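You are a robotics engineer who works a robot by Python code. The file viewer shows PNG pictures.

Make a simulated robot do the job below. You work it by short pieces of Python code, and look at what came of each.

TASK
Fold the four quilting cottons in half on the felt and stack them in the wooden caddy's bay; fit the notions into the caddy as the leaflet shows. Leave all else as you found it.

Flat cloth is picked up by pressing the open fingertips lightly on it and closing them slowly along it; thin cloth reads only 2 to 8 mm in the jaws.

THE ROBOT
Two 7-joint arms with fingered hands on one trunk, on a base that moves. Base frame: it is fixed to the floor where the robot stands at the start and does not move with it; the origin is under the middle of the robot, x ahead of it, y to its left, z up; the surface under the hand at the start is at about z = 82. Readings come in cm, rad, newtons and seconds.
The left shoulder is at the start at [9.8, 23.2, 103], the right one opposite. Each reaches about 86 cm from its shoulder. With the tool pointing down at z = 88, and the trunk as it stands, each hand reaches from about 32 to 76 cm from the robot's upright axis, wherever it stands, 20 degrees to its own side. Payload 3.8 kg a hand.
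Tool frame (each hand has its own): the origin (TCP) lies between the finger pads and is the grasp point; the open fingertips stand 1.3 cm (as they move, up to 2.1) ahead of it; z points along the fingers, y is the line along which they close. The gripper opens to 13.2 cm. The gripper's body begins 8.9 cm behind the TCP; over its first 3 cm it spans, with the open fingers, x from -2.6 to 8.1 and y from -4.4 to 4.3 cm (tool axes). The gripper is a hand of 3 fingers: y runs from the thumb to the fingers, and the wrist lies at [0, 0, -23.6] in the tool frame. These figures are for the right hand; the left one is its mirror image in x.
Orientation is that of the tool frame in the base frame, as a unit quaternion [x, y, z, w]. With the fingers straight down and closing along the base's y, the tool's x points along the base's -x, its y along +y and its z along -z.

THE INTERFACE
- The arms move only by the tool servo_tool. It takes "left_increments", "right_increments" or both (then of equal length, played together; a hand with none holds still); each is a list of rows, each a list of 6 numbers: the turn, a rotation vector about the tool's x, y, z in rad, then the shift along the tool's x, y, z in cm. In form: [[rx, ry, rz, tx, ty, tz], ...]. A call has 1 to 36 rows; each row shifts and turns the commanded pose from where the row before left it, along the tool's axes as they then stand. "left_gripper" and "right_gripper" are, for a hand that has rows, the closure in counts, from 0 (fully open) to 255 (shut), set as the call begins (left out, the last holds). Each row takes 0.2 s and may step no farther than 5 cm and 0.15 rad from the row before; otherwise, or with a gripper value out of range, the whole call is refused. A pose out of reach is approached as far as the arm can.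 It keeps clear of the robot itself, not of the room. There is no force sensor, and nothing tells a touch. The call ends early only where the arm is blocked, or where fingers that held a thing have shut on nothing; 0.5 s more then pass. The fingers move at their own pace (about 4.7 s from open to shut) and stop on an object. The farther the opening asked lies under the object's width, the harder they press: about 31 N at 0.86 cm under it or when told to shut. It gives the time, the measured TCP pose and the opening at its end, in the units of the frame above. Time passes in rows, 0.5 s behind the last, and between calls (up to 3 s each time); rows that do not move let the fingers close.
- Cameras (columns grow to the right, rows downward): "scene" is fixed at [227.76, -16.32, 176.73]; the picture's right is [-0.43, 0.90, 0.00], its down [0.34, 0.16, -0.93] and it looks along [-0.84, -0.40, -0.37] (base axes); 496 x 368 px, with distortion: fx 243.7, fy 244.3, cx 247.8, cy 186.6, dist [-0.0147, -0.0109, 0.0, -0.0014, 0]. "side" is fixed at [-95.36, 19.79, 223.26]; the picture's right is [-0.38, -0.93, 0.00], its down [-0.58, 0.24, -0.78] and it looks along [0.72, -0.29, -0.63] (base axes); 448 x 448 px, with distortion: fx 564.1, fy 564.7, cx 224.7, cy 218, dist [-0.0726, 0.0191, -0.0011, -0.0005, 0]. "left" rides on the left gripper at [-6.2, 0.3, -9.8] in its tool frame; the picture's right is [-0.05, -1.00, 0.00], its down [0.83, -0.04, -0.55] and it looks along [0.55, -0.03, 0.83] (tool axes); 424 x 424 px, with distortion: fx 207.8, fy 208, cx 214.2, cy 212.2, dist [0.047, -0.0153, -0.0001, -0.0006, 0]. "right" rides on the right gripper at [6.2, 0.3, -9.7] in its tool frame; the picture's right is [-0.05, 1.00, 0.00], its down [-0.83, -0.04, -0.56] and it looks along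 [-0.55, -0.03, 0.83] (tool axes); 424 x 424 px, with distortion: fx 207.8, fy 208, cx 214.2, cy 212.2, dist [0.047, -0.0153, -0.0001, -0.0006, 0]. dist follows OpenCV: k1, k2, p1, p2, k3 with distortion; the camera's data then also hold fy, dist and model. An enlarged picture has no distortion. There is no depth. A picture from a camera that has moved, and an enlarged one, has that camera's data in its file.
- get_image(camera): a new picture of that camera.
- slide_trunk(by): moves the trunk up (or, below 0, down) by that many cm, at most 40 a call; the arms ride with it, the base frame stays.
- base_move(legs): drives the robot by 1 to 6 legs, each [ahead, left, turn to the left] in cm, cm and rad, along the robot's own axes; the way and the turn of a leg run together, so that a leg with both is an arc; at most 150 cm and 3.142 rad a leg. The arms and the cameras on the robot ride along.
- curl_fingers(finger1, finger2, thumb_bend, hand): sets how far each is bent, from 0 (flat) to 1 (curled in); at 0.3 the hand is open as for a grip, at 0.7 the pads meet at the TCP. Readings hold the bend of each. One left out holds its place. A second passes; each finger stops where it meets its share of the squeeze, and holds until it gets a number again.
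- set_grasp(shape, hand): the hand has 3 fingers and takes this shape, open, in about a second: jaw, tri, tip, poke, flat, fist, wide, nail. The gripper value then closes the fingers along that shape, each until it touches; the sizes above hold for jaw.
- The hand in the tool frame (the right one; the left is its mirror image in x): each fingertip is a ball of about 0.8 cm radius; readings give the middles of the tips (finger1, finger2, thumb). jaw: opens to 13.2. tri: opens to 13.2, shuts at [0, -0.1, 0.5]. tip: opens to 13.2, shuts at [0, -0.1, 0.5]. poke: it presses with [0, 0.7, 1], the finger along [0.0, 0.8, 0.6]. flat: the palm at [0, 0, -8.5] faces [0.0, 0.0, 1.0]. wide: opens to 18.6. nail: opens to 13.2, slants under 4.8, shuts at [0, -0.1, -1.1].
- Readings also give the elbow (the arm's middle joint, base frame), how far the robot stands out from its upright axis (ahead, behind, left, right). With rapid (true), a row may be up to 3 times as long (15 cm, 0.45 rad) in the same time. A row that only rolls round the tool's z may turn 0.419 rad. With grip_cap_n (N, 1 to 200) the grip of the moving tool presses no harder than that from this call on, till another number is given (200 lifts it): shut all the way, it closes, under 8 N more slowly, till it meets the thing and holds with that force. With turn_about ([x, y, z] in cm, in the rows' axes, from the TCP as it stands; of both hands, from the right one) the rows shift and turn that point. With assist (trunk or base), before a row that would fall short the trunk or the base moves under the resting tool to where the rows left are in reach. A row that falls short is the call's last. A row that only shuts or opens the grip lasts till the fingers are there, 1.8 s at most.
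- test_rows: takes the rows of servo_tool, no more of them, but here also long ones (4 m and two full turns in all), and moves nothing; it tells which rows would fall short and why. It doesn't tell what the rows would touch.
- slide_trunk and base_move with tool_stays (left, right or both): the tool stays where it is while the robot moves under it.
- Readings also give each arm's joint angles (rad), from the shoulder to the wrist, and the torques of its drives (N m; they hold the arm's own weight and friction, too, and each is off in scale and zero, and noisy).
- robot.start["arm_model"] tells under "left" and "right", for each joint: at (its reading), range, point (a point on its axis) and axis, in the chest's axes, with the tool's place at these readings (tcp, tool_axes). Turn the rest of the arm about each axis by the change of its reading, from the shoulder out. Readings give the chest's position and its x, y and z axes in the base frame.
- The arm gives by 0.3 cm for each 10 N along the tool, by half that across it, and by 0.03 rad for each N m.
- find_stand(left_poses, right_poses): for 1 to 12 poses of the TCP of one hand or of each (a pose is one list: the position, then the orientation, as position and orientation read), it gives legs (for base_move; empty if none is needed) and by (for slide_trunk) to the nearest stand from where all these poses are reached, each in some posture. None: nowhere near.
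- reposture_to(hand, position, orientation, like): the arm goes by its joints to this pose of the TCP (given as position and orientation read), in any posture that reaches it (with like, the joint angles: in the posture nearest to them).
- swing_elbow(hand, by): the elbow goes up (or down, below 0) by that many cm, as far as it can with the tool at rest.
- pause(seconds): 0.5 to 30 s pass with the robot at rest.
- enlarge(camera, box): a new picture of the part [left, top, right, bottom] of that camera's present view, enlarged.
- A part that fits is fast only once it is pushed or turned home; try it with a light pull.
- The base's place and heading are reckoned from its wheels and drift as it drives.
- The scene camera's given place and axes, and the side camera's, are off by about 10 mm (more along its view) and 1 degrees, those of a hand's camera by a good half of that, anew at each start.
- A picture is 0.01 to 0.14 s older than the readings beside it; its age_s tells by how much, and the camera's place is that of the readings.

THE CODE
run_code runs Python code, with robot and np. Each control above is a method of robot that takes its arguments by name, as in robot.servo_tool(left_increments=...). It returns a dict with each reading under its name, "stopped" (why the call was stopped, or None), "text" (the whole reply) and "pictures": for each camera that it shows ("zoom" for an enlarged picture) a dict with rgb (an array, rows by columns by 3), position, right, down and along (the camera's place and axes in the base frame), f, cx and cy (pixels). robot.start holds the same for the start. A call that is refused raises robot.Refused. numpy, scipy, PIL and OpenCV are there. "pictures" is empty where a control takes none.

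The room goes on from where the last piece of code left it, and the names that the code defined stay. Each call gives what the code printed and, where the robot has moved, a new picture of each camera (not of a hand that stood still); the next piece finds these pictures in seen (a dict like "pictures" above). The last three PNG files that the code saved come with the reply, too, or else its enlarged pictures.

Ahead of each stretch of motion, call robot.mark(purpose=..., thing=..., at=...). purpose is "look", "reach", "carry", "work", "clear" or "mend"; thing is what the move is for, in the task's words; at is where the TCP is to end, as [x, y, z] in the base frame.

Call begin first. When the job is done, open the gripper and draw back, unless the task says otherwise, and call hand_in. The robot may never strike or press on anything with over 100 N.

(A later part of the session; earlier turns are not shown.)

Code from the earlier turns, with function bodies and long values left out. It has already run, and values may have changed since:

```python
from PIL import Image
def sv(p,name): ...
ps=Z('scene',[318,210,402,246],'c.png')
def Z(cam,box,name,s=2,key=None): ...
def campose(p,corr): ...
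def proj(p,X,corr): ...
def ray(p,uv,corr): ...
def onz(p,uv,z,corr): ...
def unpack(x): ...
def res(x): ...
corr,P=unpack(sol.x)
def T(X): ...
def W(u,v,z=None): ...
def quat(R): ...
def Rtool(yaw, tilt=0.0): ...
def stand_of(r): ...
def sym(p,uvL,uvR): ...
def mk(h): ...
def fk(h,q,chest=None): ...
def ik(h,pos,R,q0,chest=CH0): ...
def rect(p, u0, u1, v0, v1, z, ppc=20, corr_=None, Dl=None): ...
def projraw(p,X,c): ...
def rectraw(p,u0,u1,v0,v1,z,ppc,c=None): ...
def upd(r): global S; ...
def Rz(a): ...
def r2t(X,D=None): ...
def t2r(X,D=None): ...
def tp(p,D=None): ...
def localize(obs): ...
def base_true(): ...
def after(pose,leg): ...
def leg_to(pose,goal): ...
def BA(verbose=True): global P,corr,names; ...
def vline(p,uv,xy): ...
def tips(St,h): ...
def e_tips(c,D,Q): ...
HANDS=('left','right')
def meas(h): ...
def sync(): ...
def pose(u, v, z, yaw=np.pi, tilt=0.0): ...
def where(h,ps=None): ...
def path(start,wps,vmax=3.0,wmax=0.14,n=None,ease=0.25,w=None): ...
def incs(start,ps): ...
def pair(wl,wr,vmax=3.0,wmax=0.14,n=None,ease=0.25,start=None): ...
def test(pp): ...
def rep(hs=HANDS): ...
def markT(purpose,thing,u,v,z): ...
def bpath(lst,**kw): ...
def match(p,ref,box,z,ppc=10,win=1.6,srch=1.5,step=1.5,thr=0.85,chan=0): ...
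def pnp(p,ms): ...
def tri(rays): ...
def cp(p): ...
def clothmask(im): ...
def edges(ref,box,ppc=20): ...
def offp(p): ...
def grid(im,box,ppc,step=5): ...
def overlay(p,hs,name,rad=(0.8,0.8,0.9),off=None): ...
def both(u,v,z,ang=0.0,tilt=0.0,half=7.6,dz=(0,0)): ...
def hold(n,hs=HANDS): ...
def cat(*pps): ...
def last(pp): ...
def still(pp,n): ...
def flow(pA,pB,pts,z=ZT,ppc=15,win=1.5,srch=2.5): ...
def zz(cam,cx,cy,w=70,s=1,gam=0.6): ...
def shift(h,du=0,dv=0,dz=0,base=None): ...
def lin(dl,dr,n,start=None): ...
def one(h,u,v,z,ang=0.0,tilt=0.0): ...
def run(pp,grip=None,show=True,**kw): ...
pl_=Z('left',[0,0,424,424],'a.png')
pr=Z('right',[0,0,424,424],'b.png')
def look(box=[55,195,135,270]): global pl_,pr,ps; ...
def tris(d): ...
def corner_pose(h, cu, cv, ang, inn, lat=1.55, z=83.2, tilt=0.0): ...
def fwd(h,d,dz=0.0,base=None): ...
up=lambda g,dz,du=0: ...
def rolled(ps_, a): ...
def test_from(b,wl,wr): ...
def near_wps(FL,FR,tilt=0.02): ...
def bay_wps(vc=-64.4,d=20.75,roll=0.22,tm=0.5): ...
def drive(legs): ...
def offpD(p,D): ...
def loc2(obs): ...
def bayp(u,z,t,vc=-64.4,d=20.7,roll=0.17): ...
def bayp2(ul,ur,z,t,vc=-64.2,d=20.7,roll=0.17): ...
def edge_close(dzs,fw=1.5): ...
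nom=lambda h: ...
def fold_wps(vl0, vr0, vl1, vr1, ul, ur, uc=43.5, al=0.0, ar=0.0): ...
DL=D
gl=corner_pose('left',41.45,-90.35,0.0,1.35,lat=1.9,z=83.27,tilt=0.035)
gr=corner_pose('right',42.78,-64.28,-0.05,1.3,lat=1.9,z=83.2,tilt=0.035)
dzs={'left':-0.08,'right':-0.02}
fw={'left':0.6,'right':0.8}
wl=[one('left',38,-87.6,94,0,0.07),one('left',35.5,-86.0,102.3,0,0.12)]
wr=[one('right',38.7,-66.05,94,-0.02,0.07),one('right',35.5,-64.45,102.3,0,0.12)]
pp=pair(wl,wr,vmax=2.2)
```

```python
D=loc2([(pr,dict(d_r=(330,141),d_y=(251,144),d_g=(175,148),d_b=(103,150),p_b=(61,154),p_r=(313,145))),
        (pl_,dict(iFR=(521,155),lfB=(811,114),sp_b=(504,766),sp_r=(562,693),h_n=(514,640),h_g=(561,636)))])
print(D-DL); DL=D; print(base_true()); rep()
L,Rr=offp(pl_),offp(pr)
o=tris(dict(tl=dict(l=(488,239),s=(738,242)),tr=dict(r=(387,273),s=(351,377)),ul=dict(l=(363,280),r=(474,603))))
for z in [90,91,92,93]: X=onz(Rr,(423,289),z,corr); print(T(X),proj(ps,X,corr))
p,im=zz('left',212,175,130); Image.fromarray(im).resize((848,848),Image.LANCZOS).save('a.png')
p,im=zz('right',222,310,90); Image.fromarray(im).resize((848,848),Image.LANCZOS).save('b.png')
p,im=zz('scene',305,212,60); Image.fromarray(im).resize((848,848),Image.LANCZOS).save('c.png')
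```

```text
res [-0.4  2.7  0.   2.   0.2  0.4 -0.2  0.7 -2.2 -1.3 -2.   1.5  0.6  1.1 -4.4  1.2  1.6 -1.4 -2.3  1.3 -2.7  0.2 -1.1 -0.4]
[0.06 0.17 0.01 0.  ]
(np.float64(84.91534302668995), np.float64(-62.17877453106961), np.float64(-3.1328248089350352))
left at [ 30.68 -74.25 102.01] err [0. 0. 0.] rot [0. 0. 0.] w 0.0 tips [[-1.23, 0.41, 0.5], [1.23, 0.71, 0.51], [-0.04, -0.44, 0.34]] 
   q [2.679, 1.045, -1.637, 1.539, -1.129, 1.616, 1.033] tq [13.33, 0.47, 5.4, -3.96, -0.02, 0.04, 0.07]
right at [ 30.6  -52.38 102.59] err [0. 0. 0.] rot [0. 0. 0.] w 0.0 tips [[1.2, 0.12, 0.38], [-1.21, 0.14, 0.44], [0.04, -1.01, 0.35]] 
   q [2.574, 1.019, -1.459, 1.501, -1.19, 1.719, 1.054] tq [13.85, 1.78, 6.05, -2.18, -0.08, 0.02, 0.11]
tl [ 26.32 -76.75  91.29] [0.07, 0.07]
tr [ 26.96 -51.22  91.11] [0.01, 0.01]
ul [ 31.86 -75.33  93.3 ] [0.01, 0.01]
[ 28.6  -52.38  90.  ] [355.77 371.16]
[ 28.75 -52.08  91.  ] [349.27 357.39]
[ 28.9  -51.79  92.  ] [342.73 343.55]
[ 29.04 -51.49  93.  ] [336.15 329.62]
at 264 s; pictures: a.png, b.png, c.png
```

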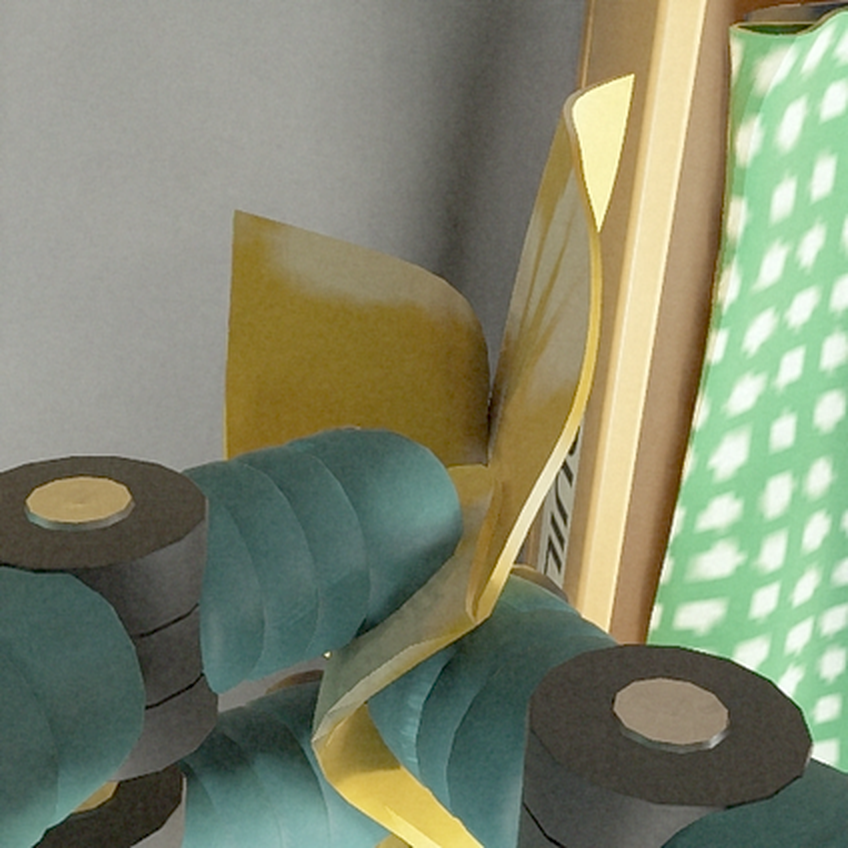

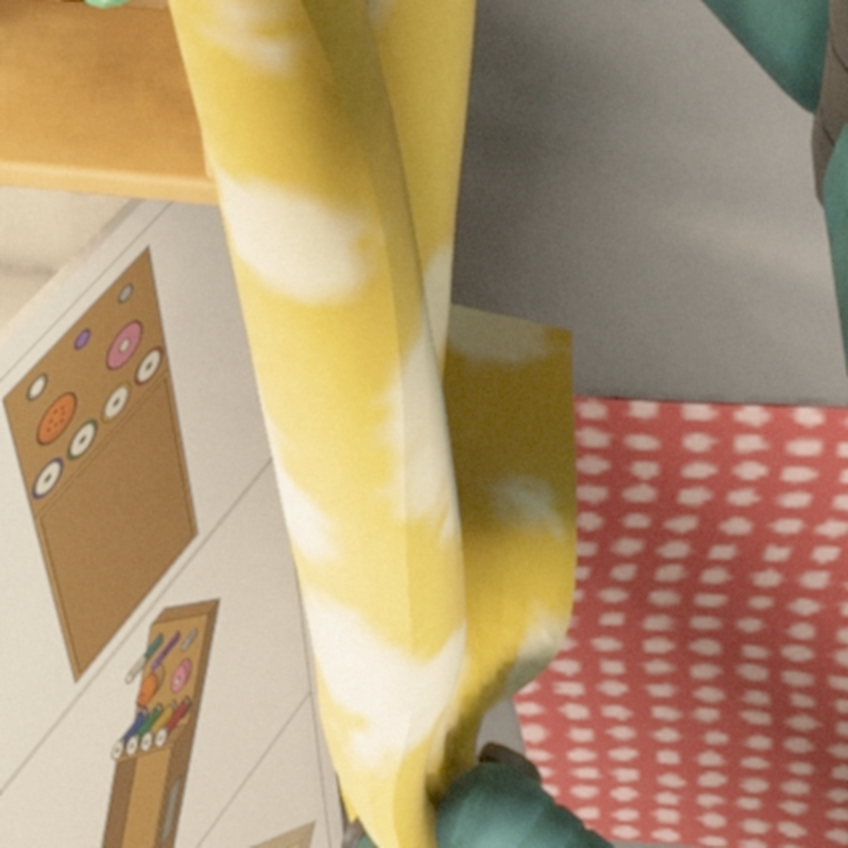

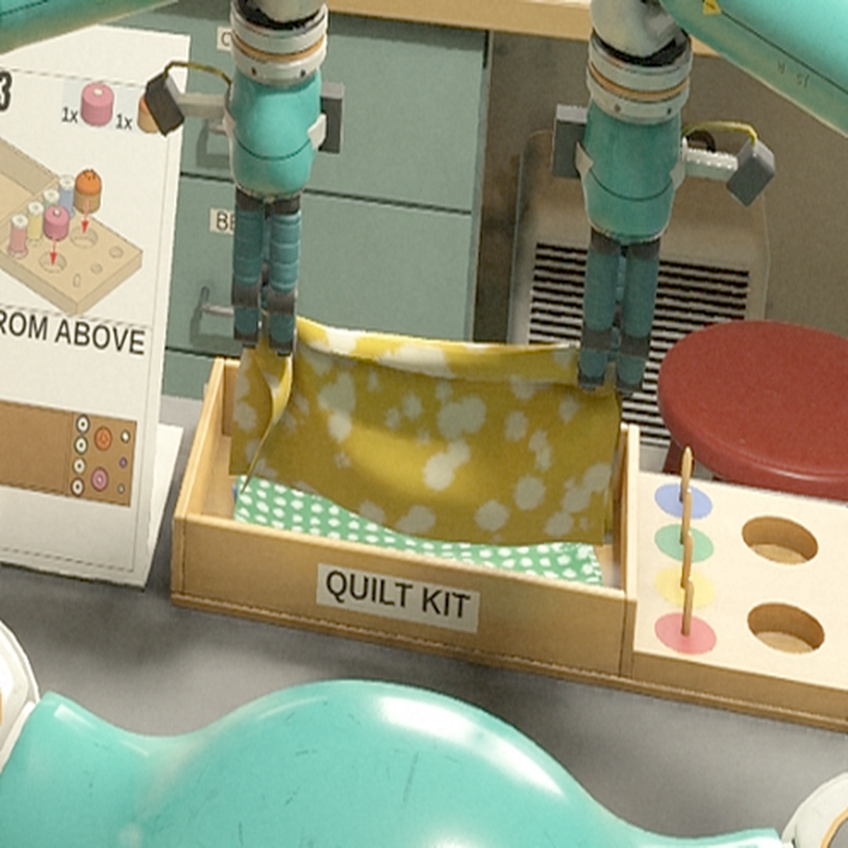

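```python
d=21.5
ws=[bayp2(21,21,101.8,0.15,vc=-63.8,d=d,roll=0.12),bayp2(14.2,14.2,99.3,0.22,vc=-64.3,d=d,roll=0.2),bayp2(12.3,12.5,96.5,0.28,vc=-64.5,d=d,roll=0.2),
    bayp2(10.6,11.1,95.5,0.35,vc=-64.6,d=d,roll=0.2),bayp2(11.5,11.9,94.1,0.35,vc=-64.5,d=d,roll=0.2),bayp2(14.2,14.4,91.9,0.3,vc=-64.1,d=d,roll=0.19),bayp2(16.4,16.5,90.2,0.2,vc=-63.85,d=d)]
pp=pair([w[0] for w in ws],[w[1] for w in ws],vmax=1.6); t=test(pp); print(len(pp['left']),t)
assert 'every row' in t
markT('carry','folded yellow quilting cotton',16.4,-63.85,90.2)
run(pp)
look([175,150,305,280])
```

```text
27 every row is in reach
left fingertips at the last pose, as now bent (base frame): [[73.3, -61.3, 89.6], [73.0, -59.0, 89.2], [72.2, -60.3, 89.8]]
right fingertips at the last pose, as now bent (base frame): [[67.3, -37.7, 90.0], [67.9, -40.1, 90.0], [66.6, -39.2, 90.3]]
left at [ 16.53 -74.85  90.  ] err [-0.02 -0.01  0.  ] rot [0.   0.29 0.19] w 0.0 tips [[-1.23, 0.41, 0.5], [1.23, 0.71, 0.51], [-0.04, -0.44, 0.34]] 
   q [2.443, 0.73, -1.77, 1.052, -1.365, 1.457, 0.77] tq [16.96, 2.83, 5.17, -3.85, -0.05, 0.1, 0.03]
right at [ 16.81 -53.    90.44] err [ 0.01  0.   -0.01] rot [0.05 0.14 0.16] w 0.0 tips [[1.2, 0.12, 0.38], [-1.21, 0.14, 0.44], [0.04, -1.01, 0.35]] 
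   q [2.34, 0.789, -1.538, 1.082, -1.412, 1.473, 0.798] tq [17.46, 3.28, 5.12, -1.58, -0.08, 0.05, 0.07]
at 269 s; pictures: scene, right, left, side, a.png, b.png, c.png
```

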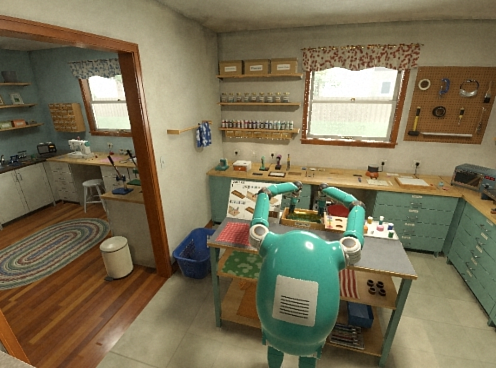

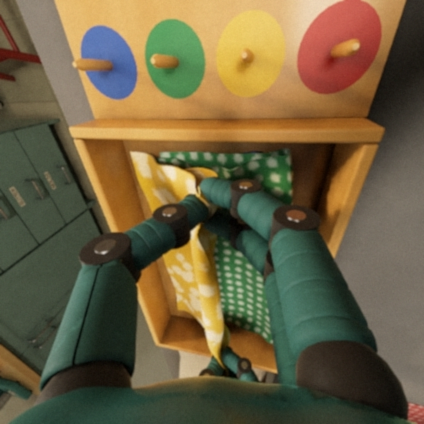

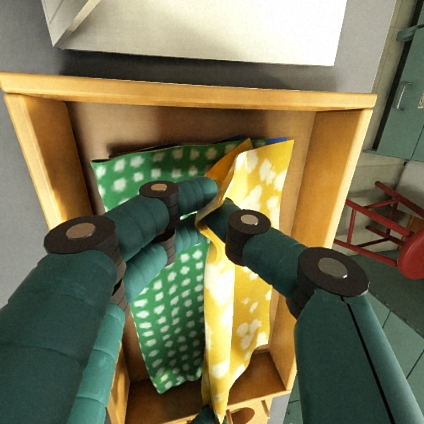

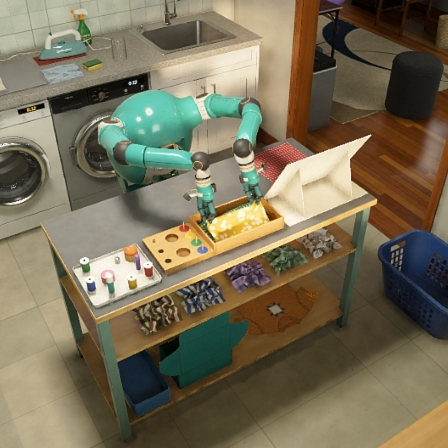

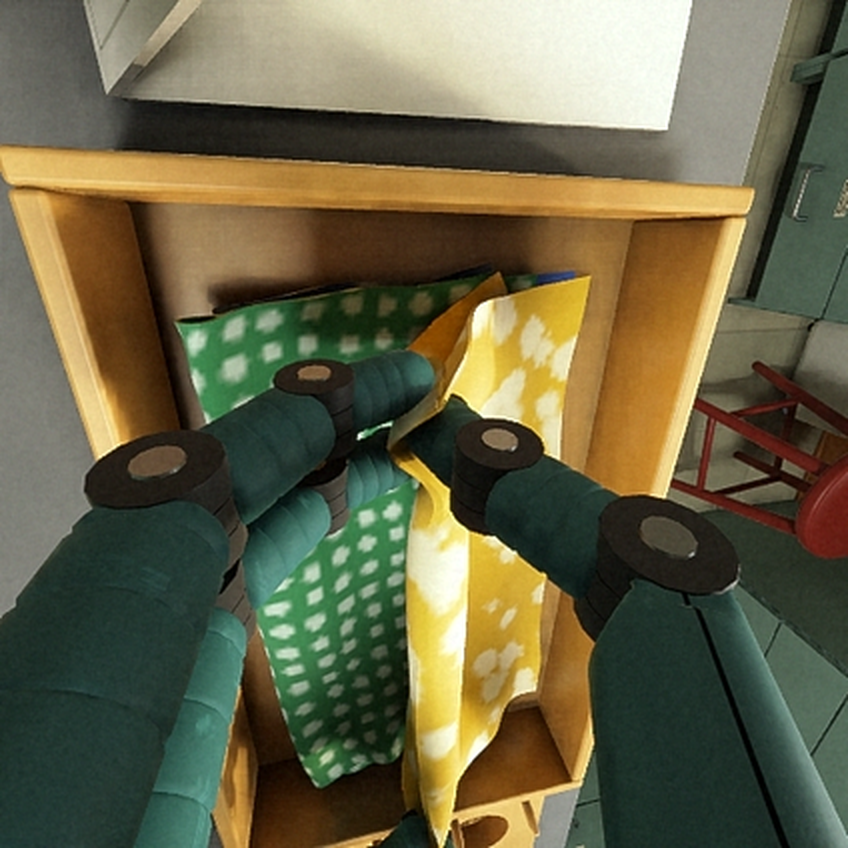

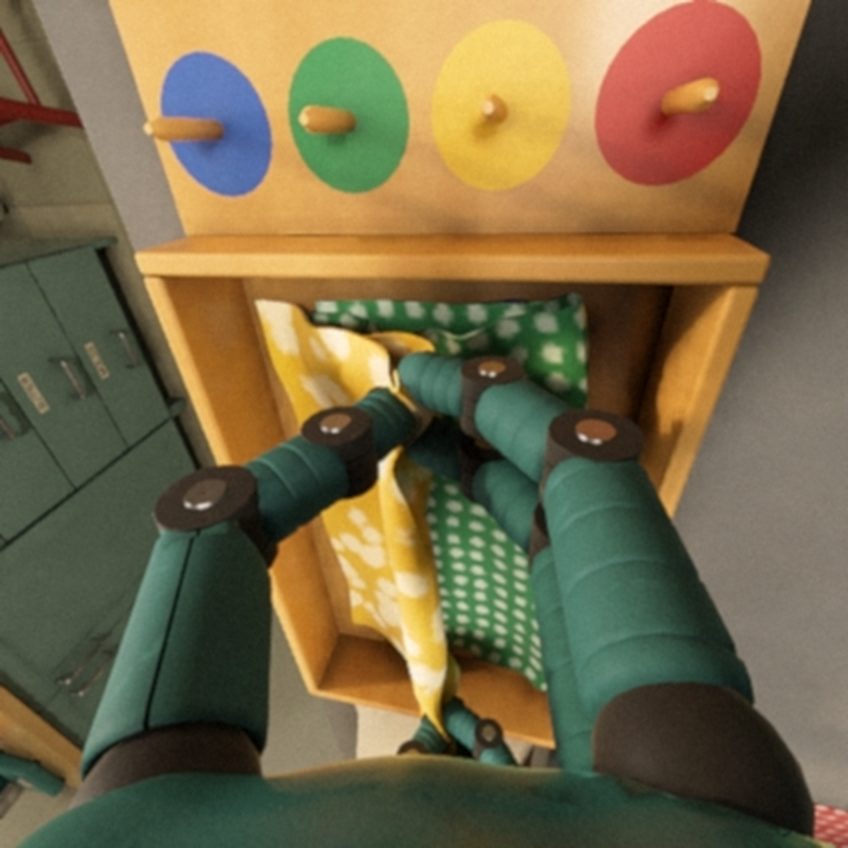

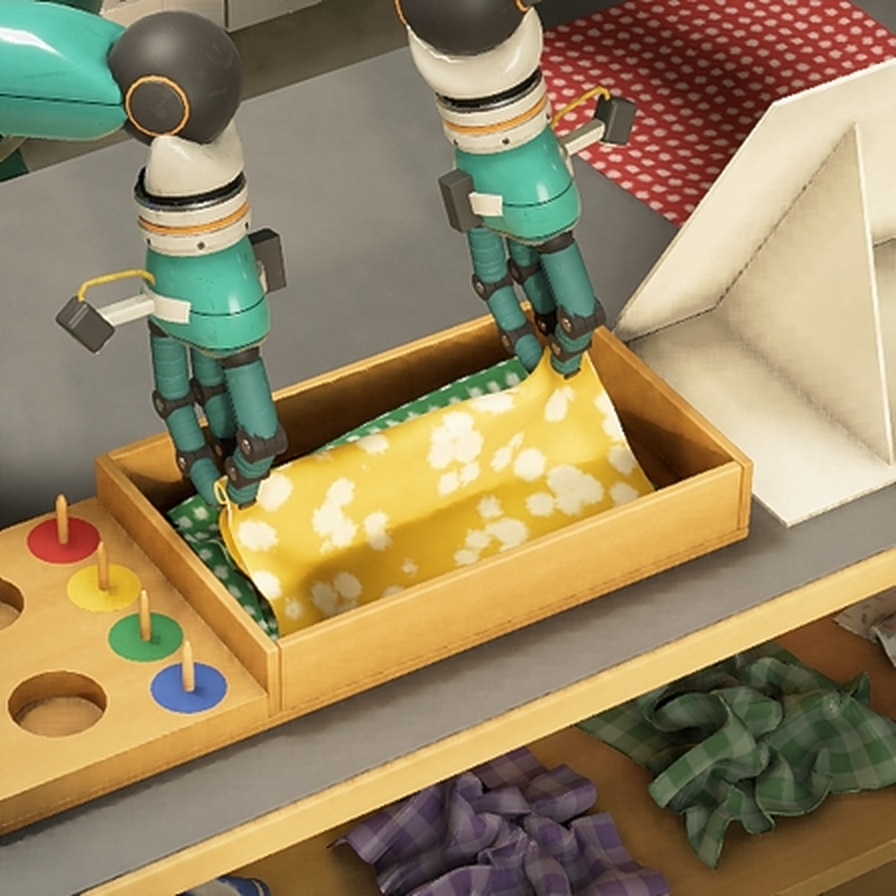

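```python
L,Rr=offp(pl_),offp(pr)
o=tris(dict(tl=dict(l=(590,275),r=(352,623)),tr=dict(l=(535,692),r=(255,300))))
for z in (84,84.5): print('under-left',T(onz(L,(501,273),z,corr)))
p,im=zz('left',245,170,100); Image.fromarray(im).resize((848,848),Image.LANCZOS).save('a.png')
p,im=zz('right',175,180,110); Image.fromarray(im).resize((848,848),Image.LANCZOS).save('b.png')
```

```text
tl [  7.77 -77.6   83.19] [0.11, 0.11]
tr [  7.18 -51.93  83.3 ] [0.12, 0.12]
under-left [ 12.07 -77.78  84.  ]
under-left [ 12.26 -77.82  84.5 ]
at 269 s; pictures: a.png, b.png
```

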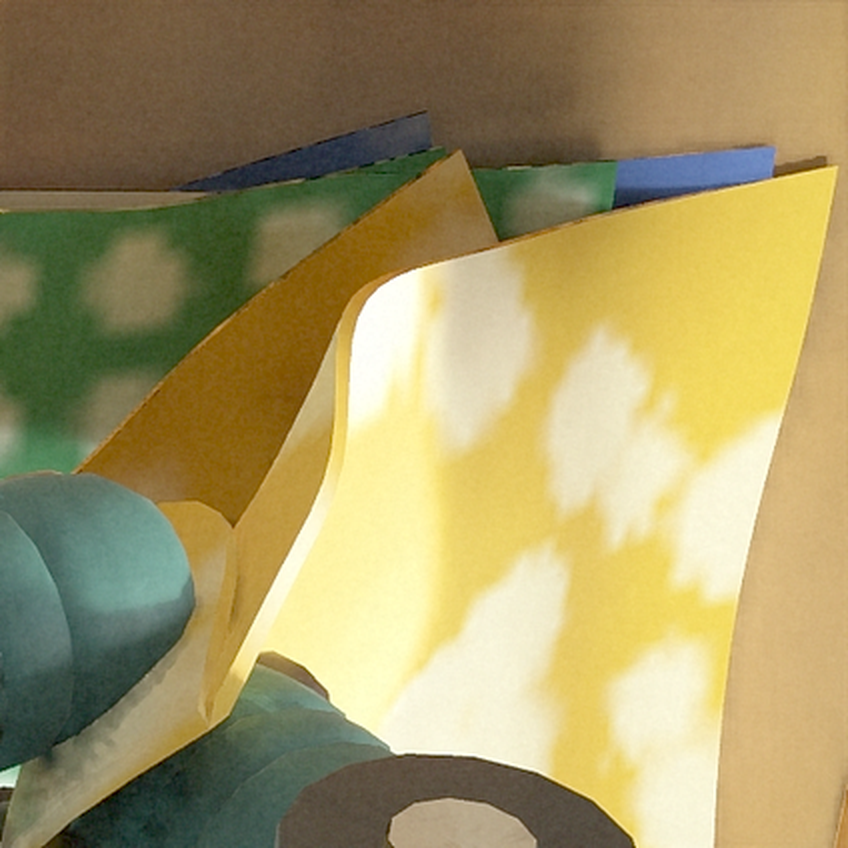

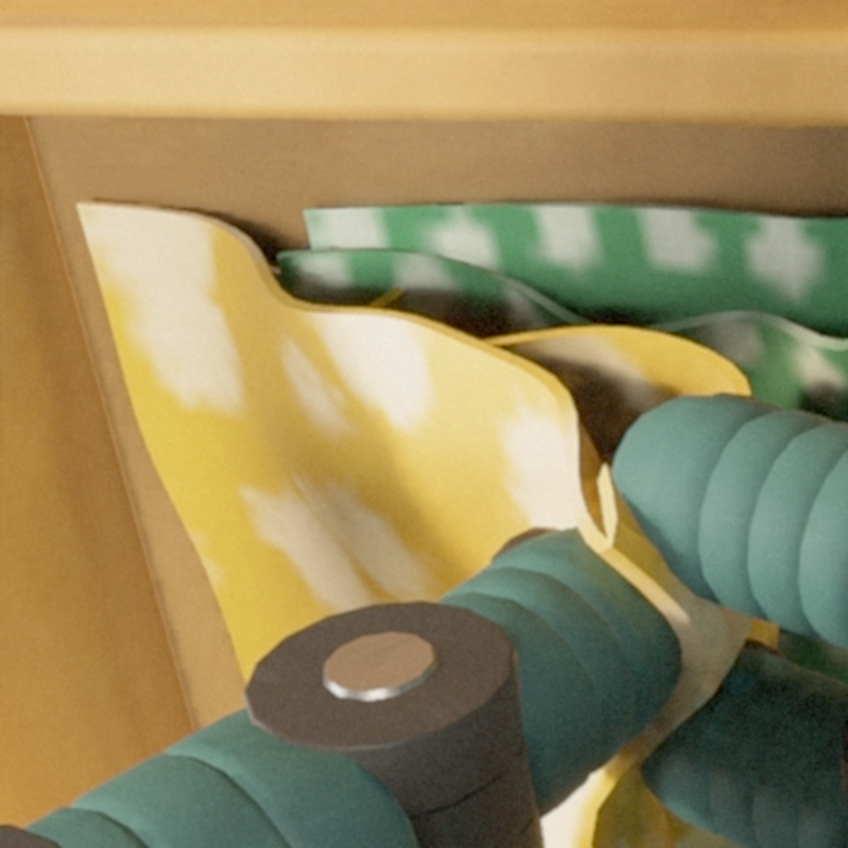

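```python
kw=dict(vc=-63.85,d=21.5)
ws=[bayp2(18.9,18.9,89.0,0.08,**kw),bayp2(20.9,20.7,87.7,-0.08,**kw)]
pp=pair([w[0] for w in ws],[w[1] for w in ws],vmax=1.0); print(len(pp['left']))
markT('carry','folded yellow quilting cotton',20.8,-63.85,87.7)
run(pp)
look([175,150,305,280])
```

```text
8
left at [ 21.06 -74.81  87.5 ] err [-0.    0.04 -0.  ] rot [ 0.04  0.07 -0.  ] w 0.0 tips [[-1.23, 0.41, 0.5], [1.23, 0.71, 0.51], [-0.04, -0.44, 0.34]] 
   q [2.381, 0.663, -1.742, 0.915, -1.215, 1.663, 0.698] tq [18.3, 3.62, 4.89, -3.24, -0.1, 0.22, 0.14]
right at [ 21.03 -53.01  87.9 ] err [ 0.03 -0.   -0.05] rot [-0.03 -0.26 -0.05] w 0.01 tips [[1.2, 0.12, 0.38], [-1.21, 0.14, 0.44], [0.04, -1.01, 0.35]] 
   q [2.29, 0.71, -1.517, 0.92, -1.257, 1.676, 0.71] tq [17.27, 4.43, 5.26, -0.13, 0.02, 0.03, 0.17]
at 272 s; pictures: scene, right, left, side, a.png, b.png, c.png
```

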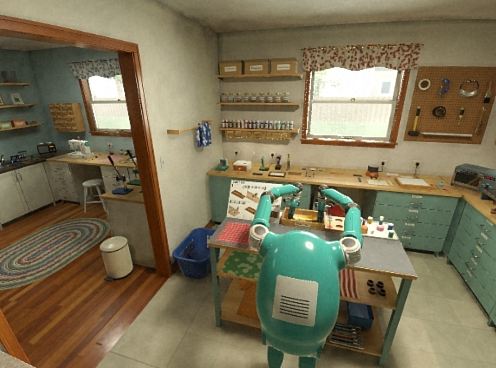

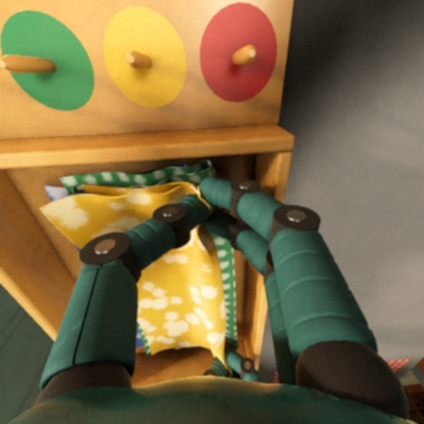

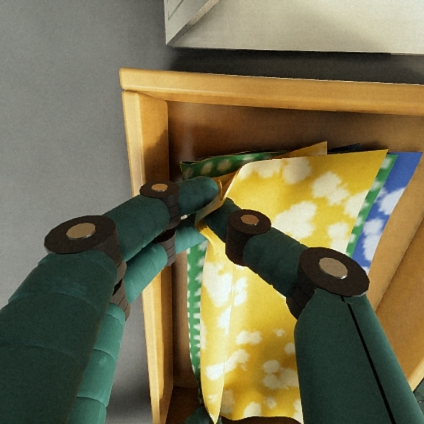

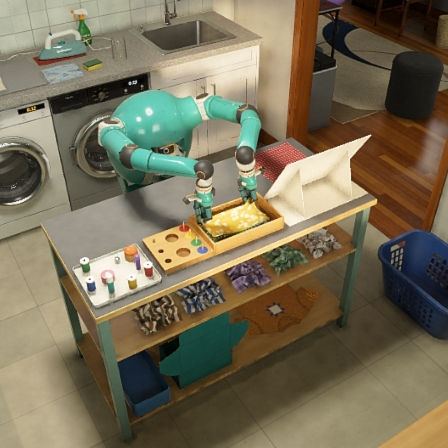

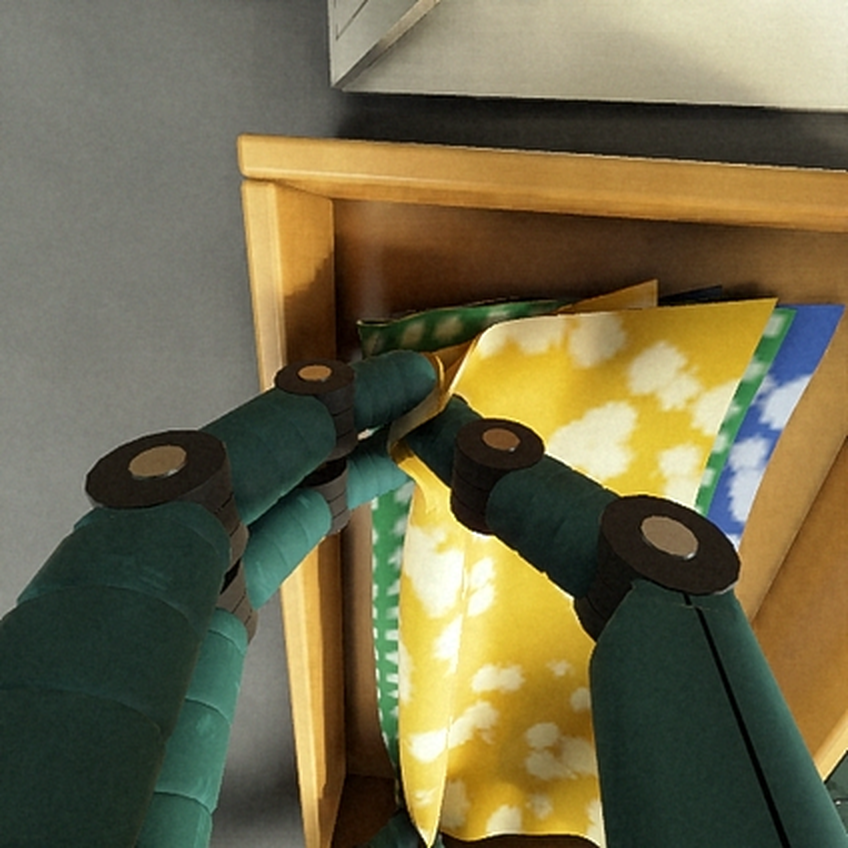

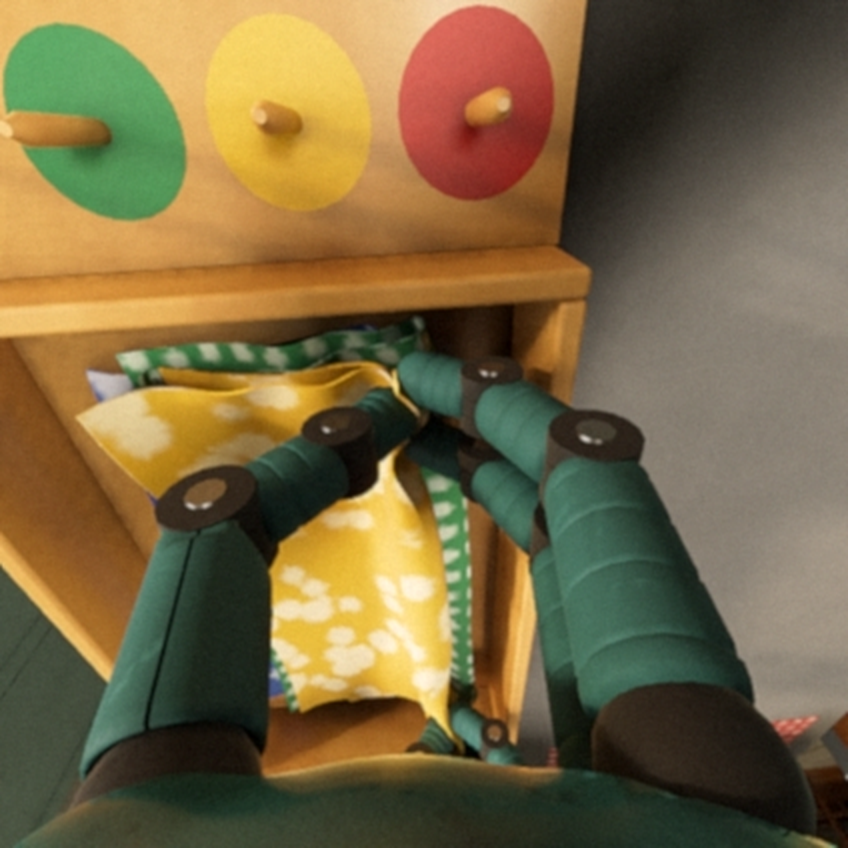

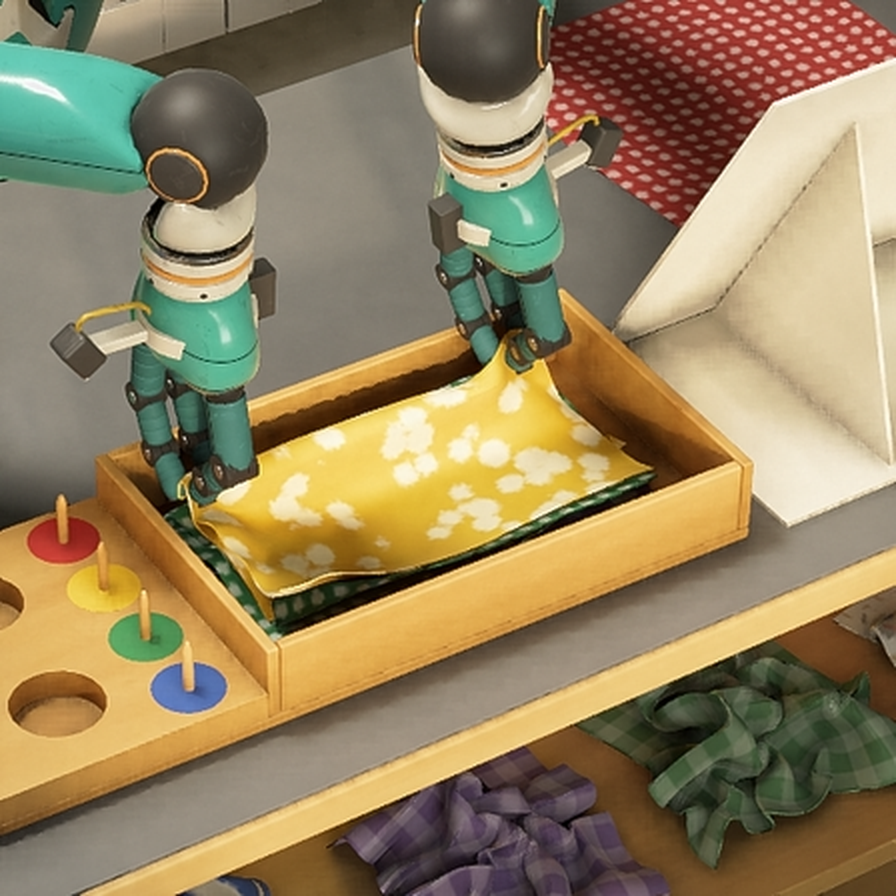

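```python
L,Rr=offp(pl_),offp(pr)
o=tris(dict(tl=dict(l=(778,298),r=(302,712)),tr=dict(r=(76,416),s=(268,597)),ul=dict(l=(657,279),s=(626,441)),ur=dict(r=(158,369),s=(272,620))))
ws=[bayp2(20.6,20.5,89.8,-0.05,**kw),bayp2(22,22,92.8,0.0,**kw),bayp2(28,28,95.3,0.0,vc=-63.9,d=22.2,roll=0.1)]
pp=cat(hold(3),pair([w[0] for w in ws],[w[1] for w in ws],vmax=1.7)); print(len(pp['left']))
markT('clear','folded yellow quilting cotton',28,-63.9,95.3)
run(pp,222)
look([175,150,305,280])
```

```text
tl [ 11.22 -77.87  84.5 ] [0.02, 0.02]
tr [ 10.47 -52.08  86.81] [0.45, 0.45]
ul [ 14.36 -78.14  83.83] [0.01, 0.01]
ur [ 11.45 -52.52  83.89] [0.04, 0.04]
13
left at [ 28.15 -75.21  95.1 ] err [-0.01  0.04  0.  ] rot [0.26 0.19 0.24] w 1.71 tips [[-1.2, 1.7, 0.48], [1.25, 1.72, 0.56], [0.04, -1.77, 0.39]] 
   q [2.555, 0.942, -1.698, 1.41, -1.154, 1.63, 0.942] tq [14.8, 1.17, 5.45, -3.9, 0.15, 0.13, 0.06]
right at [ 28.35 -52.68  95.5 ] err [ 0.04  0.03 -0.05] rot [0.17 0.08 0.02] w 1.65 tips [[1.21, 1.68, 0.52], [-1.22, 1.62, 0.4], [0.11, -1.71, 0.44]] 
   q [2.442, 0.949, -1.496, 1.403, -1.197, 1.676, 0.995] tq [14.41, 2.29, 6.07, -1.43, 0.1, 0.09, 0.05]
at 275 s; pictures: scene, right, left, side, a.png, b.png, c.png
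```

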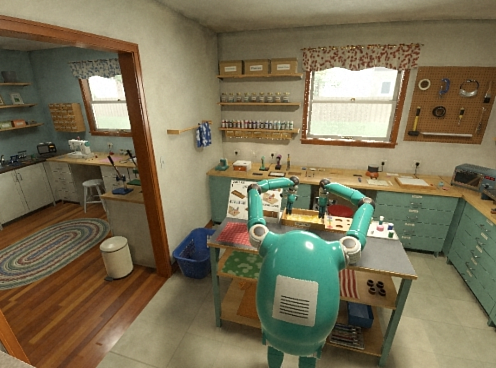

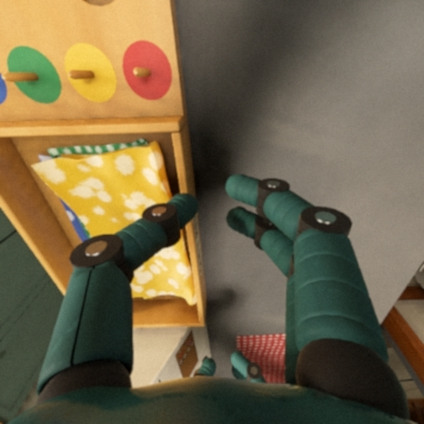

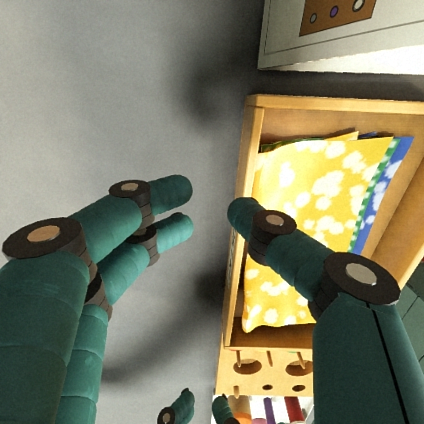

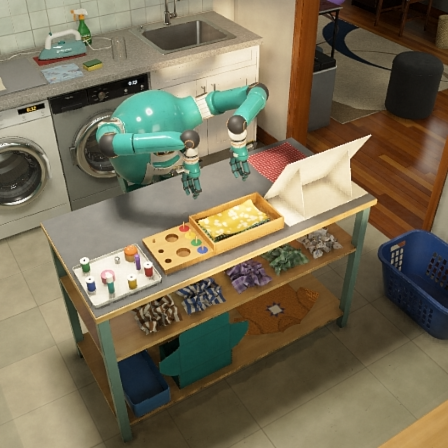

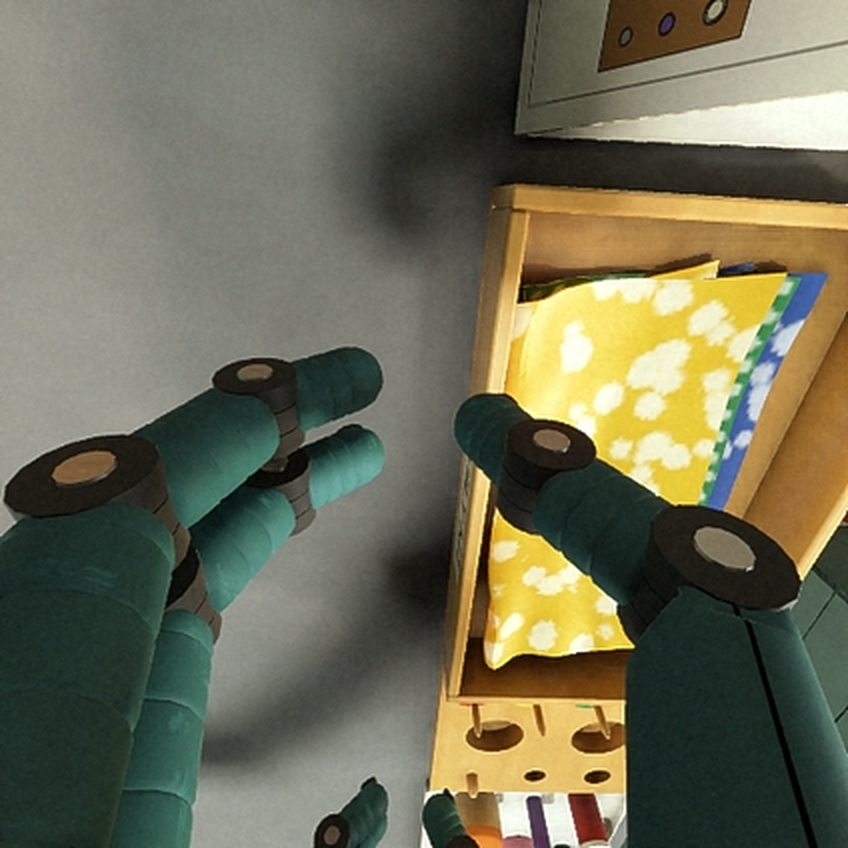

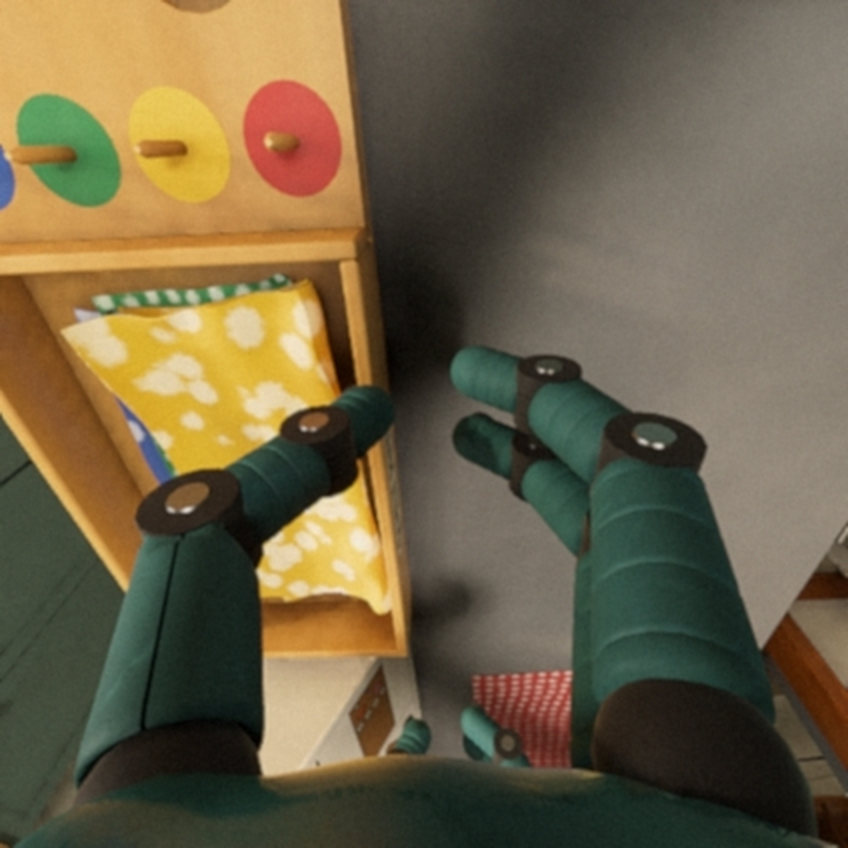

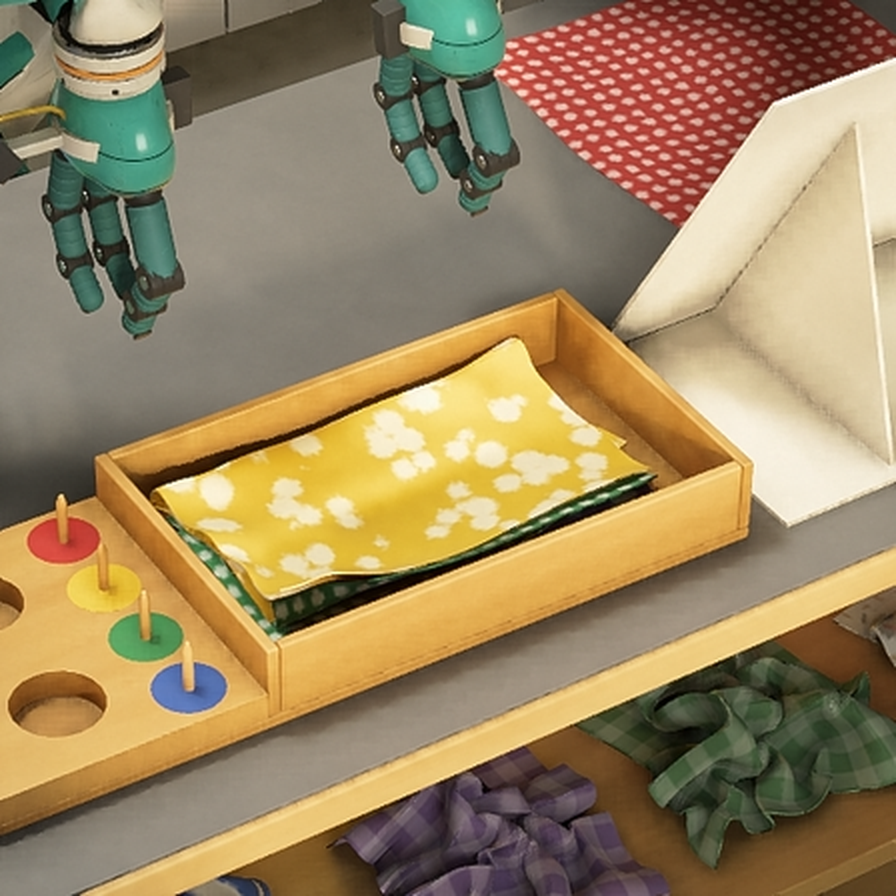

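```python
L,Rr=offp(pl_),offp(pr)
o=tris(dict(cl=dict(s=(516,338),r=(386,613)),cr=dict(r=(309,280),s=(149,497),l=(491,666)),tr=dict(r=(60,332),s=(268,599))))
markT('reach','red quilting cotton',55.3,-107.7,88)
r=drive([leg_to(base_true(),(90.1,-106.5,-np.pi))]); sync()
gl=corner_pose('left',57.2,-120.76,0.02,1.65,lat=1.55,z=88.0,tilt=0.017)
gr=corner_pose('right',56.56,-94.72,0.02,1.65,lat=1.55,z=88.0,tilt=0.017)
pp=pair([up(gl,4,-8),gl],[up(gr,4,-8),gr],vmax=3.2); t=test(pp); print(len(pp['left']),t)
assert 'every row' in t
run(pp,187)
look([225,115,325,205])
```

```text
cl [ 23.49 -76.52  86.25] [0.09, 0.09]
cr [ 22.33 -50.98  85.79] [0.3, 0.06, 0.29]
tr [ 10.55 -52.17  86.51] [0.45, 0.45]
None None (np.float64(89.9142047871167), np.float64(-106.42682851200921), np.float64(-3.1498248089350356))
left at [  32.76 -118.4    95.09] err [-0.21  0.1  -0.01] rot [0.2  0.05 0.39] w 1.71 tips [[-1.2, 1.7, 0.48], [1.25, 1.72, 0.56], [0.04, -1.77, 0.39]] 
   q [2.553, 0.942, -1.698, 1.408, -1.154, 1.632, 0.941] tq [15.16, 1.23, 5.53, -3.84, 0.06, 0.22, 0.09]
right at [ 33.2  -95.87  95.48] err [-0.3   0.07 -0.07] rot [ 0.18 -0.08  0.17] w 1.65 tips [[1.21, 1.68, 0.52], [-1.22, 1.62, 0.4], [0.11, -1.71, 0.44]] 
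   q [2.442, 0.946, -1.496, 1.398, -1.196, 1.677, 0.993] tq [14.85, 2.91, 6.18, -1.33, 0.09, 0.0, 0.06]
11 every row is in reach
left fingertips at the last pose, as now bent (base frame): [[123.5, -94.6, 87.2], [122.9, -92.2, 87.2], [119.9, -94.3, 87.4]]
right fingertips at the last pose, as now bent (base frame): [[116.8, -69.7, 87.7], [117.3, -72.1, 87.7], [113.8, -71.8, 87.9]]
left at [  55.72 -119.55   87.8 ] err [ 0.06 -0.04  0.  ] rot [ 0.17  0.03 -0.07] w 3.46 tips [[-1.24, 2.55, 0.52], [1.15, 2.6, 0.61], [-0.04, -2.7, 0.41]] 
   q [2.611, 1.295, -1.674, 2.443, -1.185, 1.311, 1.625] tq [9.72, -1.46, 4.89, -3.82, 0.2, 0.13, 0.08]
right at [ 55.22 -96.28  88.29] err [ 0.   -0.08  0.04] rot [-0.03  0.07 -0.07] w 3.41 tips [[1.17, 2.63, 0.53], [-1.2, 2.54, 0.47], [-0.07, -2.63, 0.39]] 
   q [2.442, 1.175, -1.452, 2.363, -1.196, 1.421, 1.656] tq [9.97, 1.28, 5.27, -1.25, 0.09, 0.06, 0.08]
at 282 s; pictures: scene, right, left, side, a.png, b.png, c.png
```

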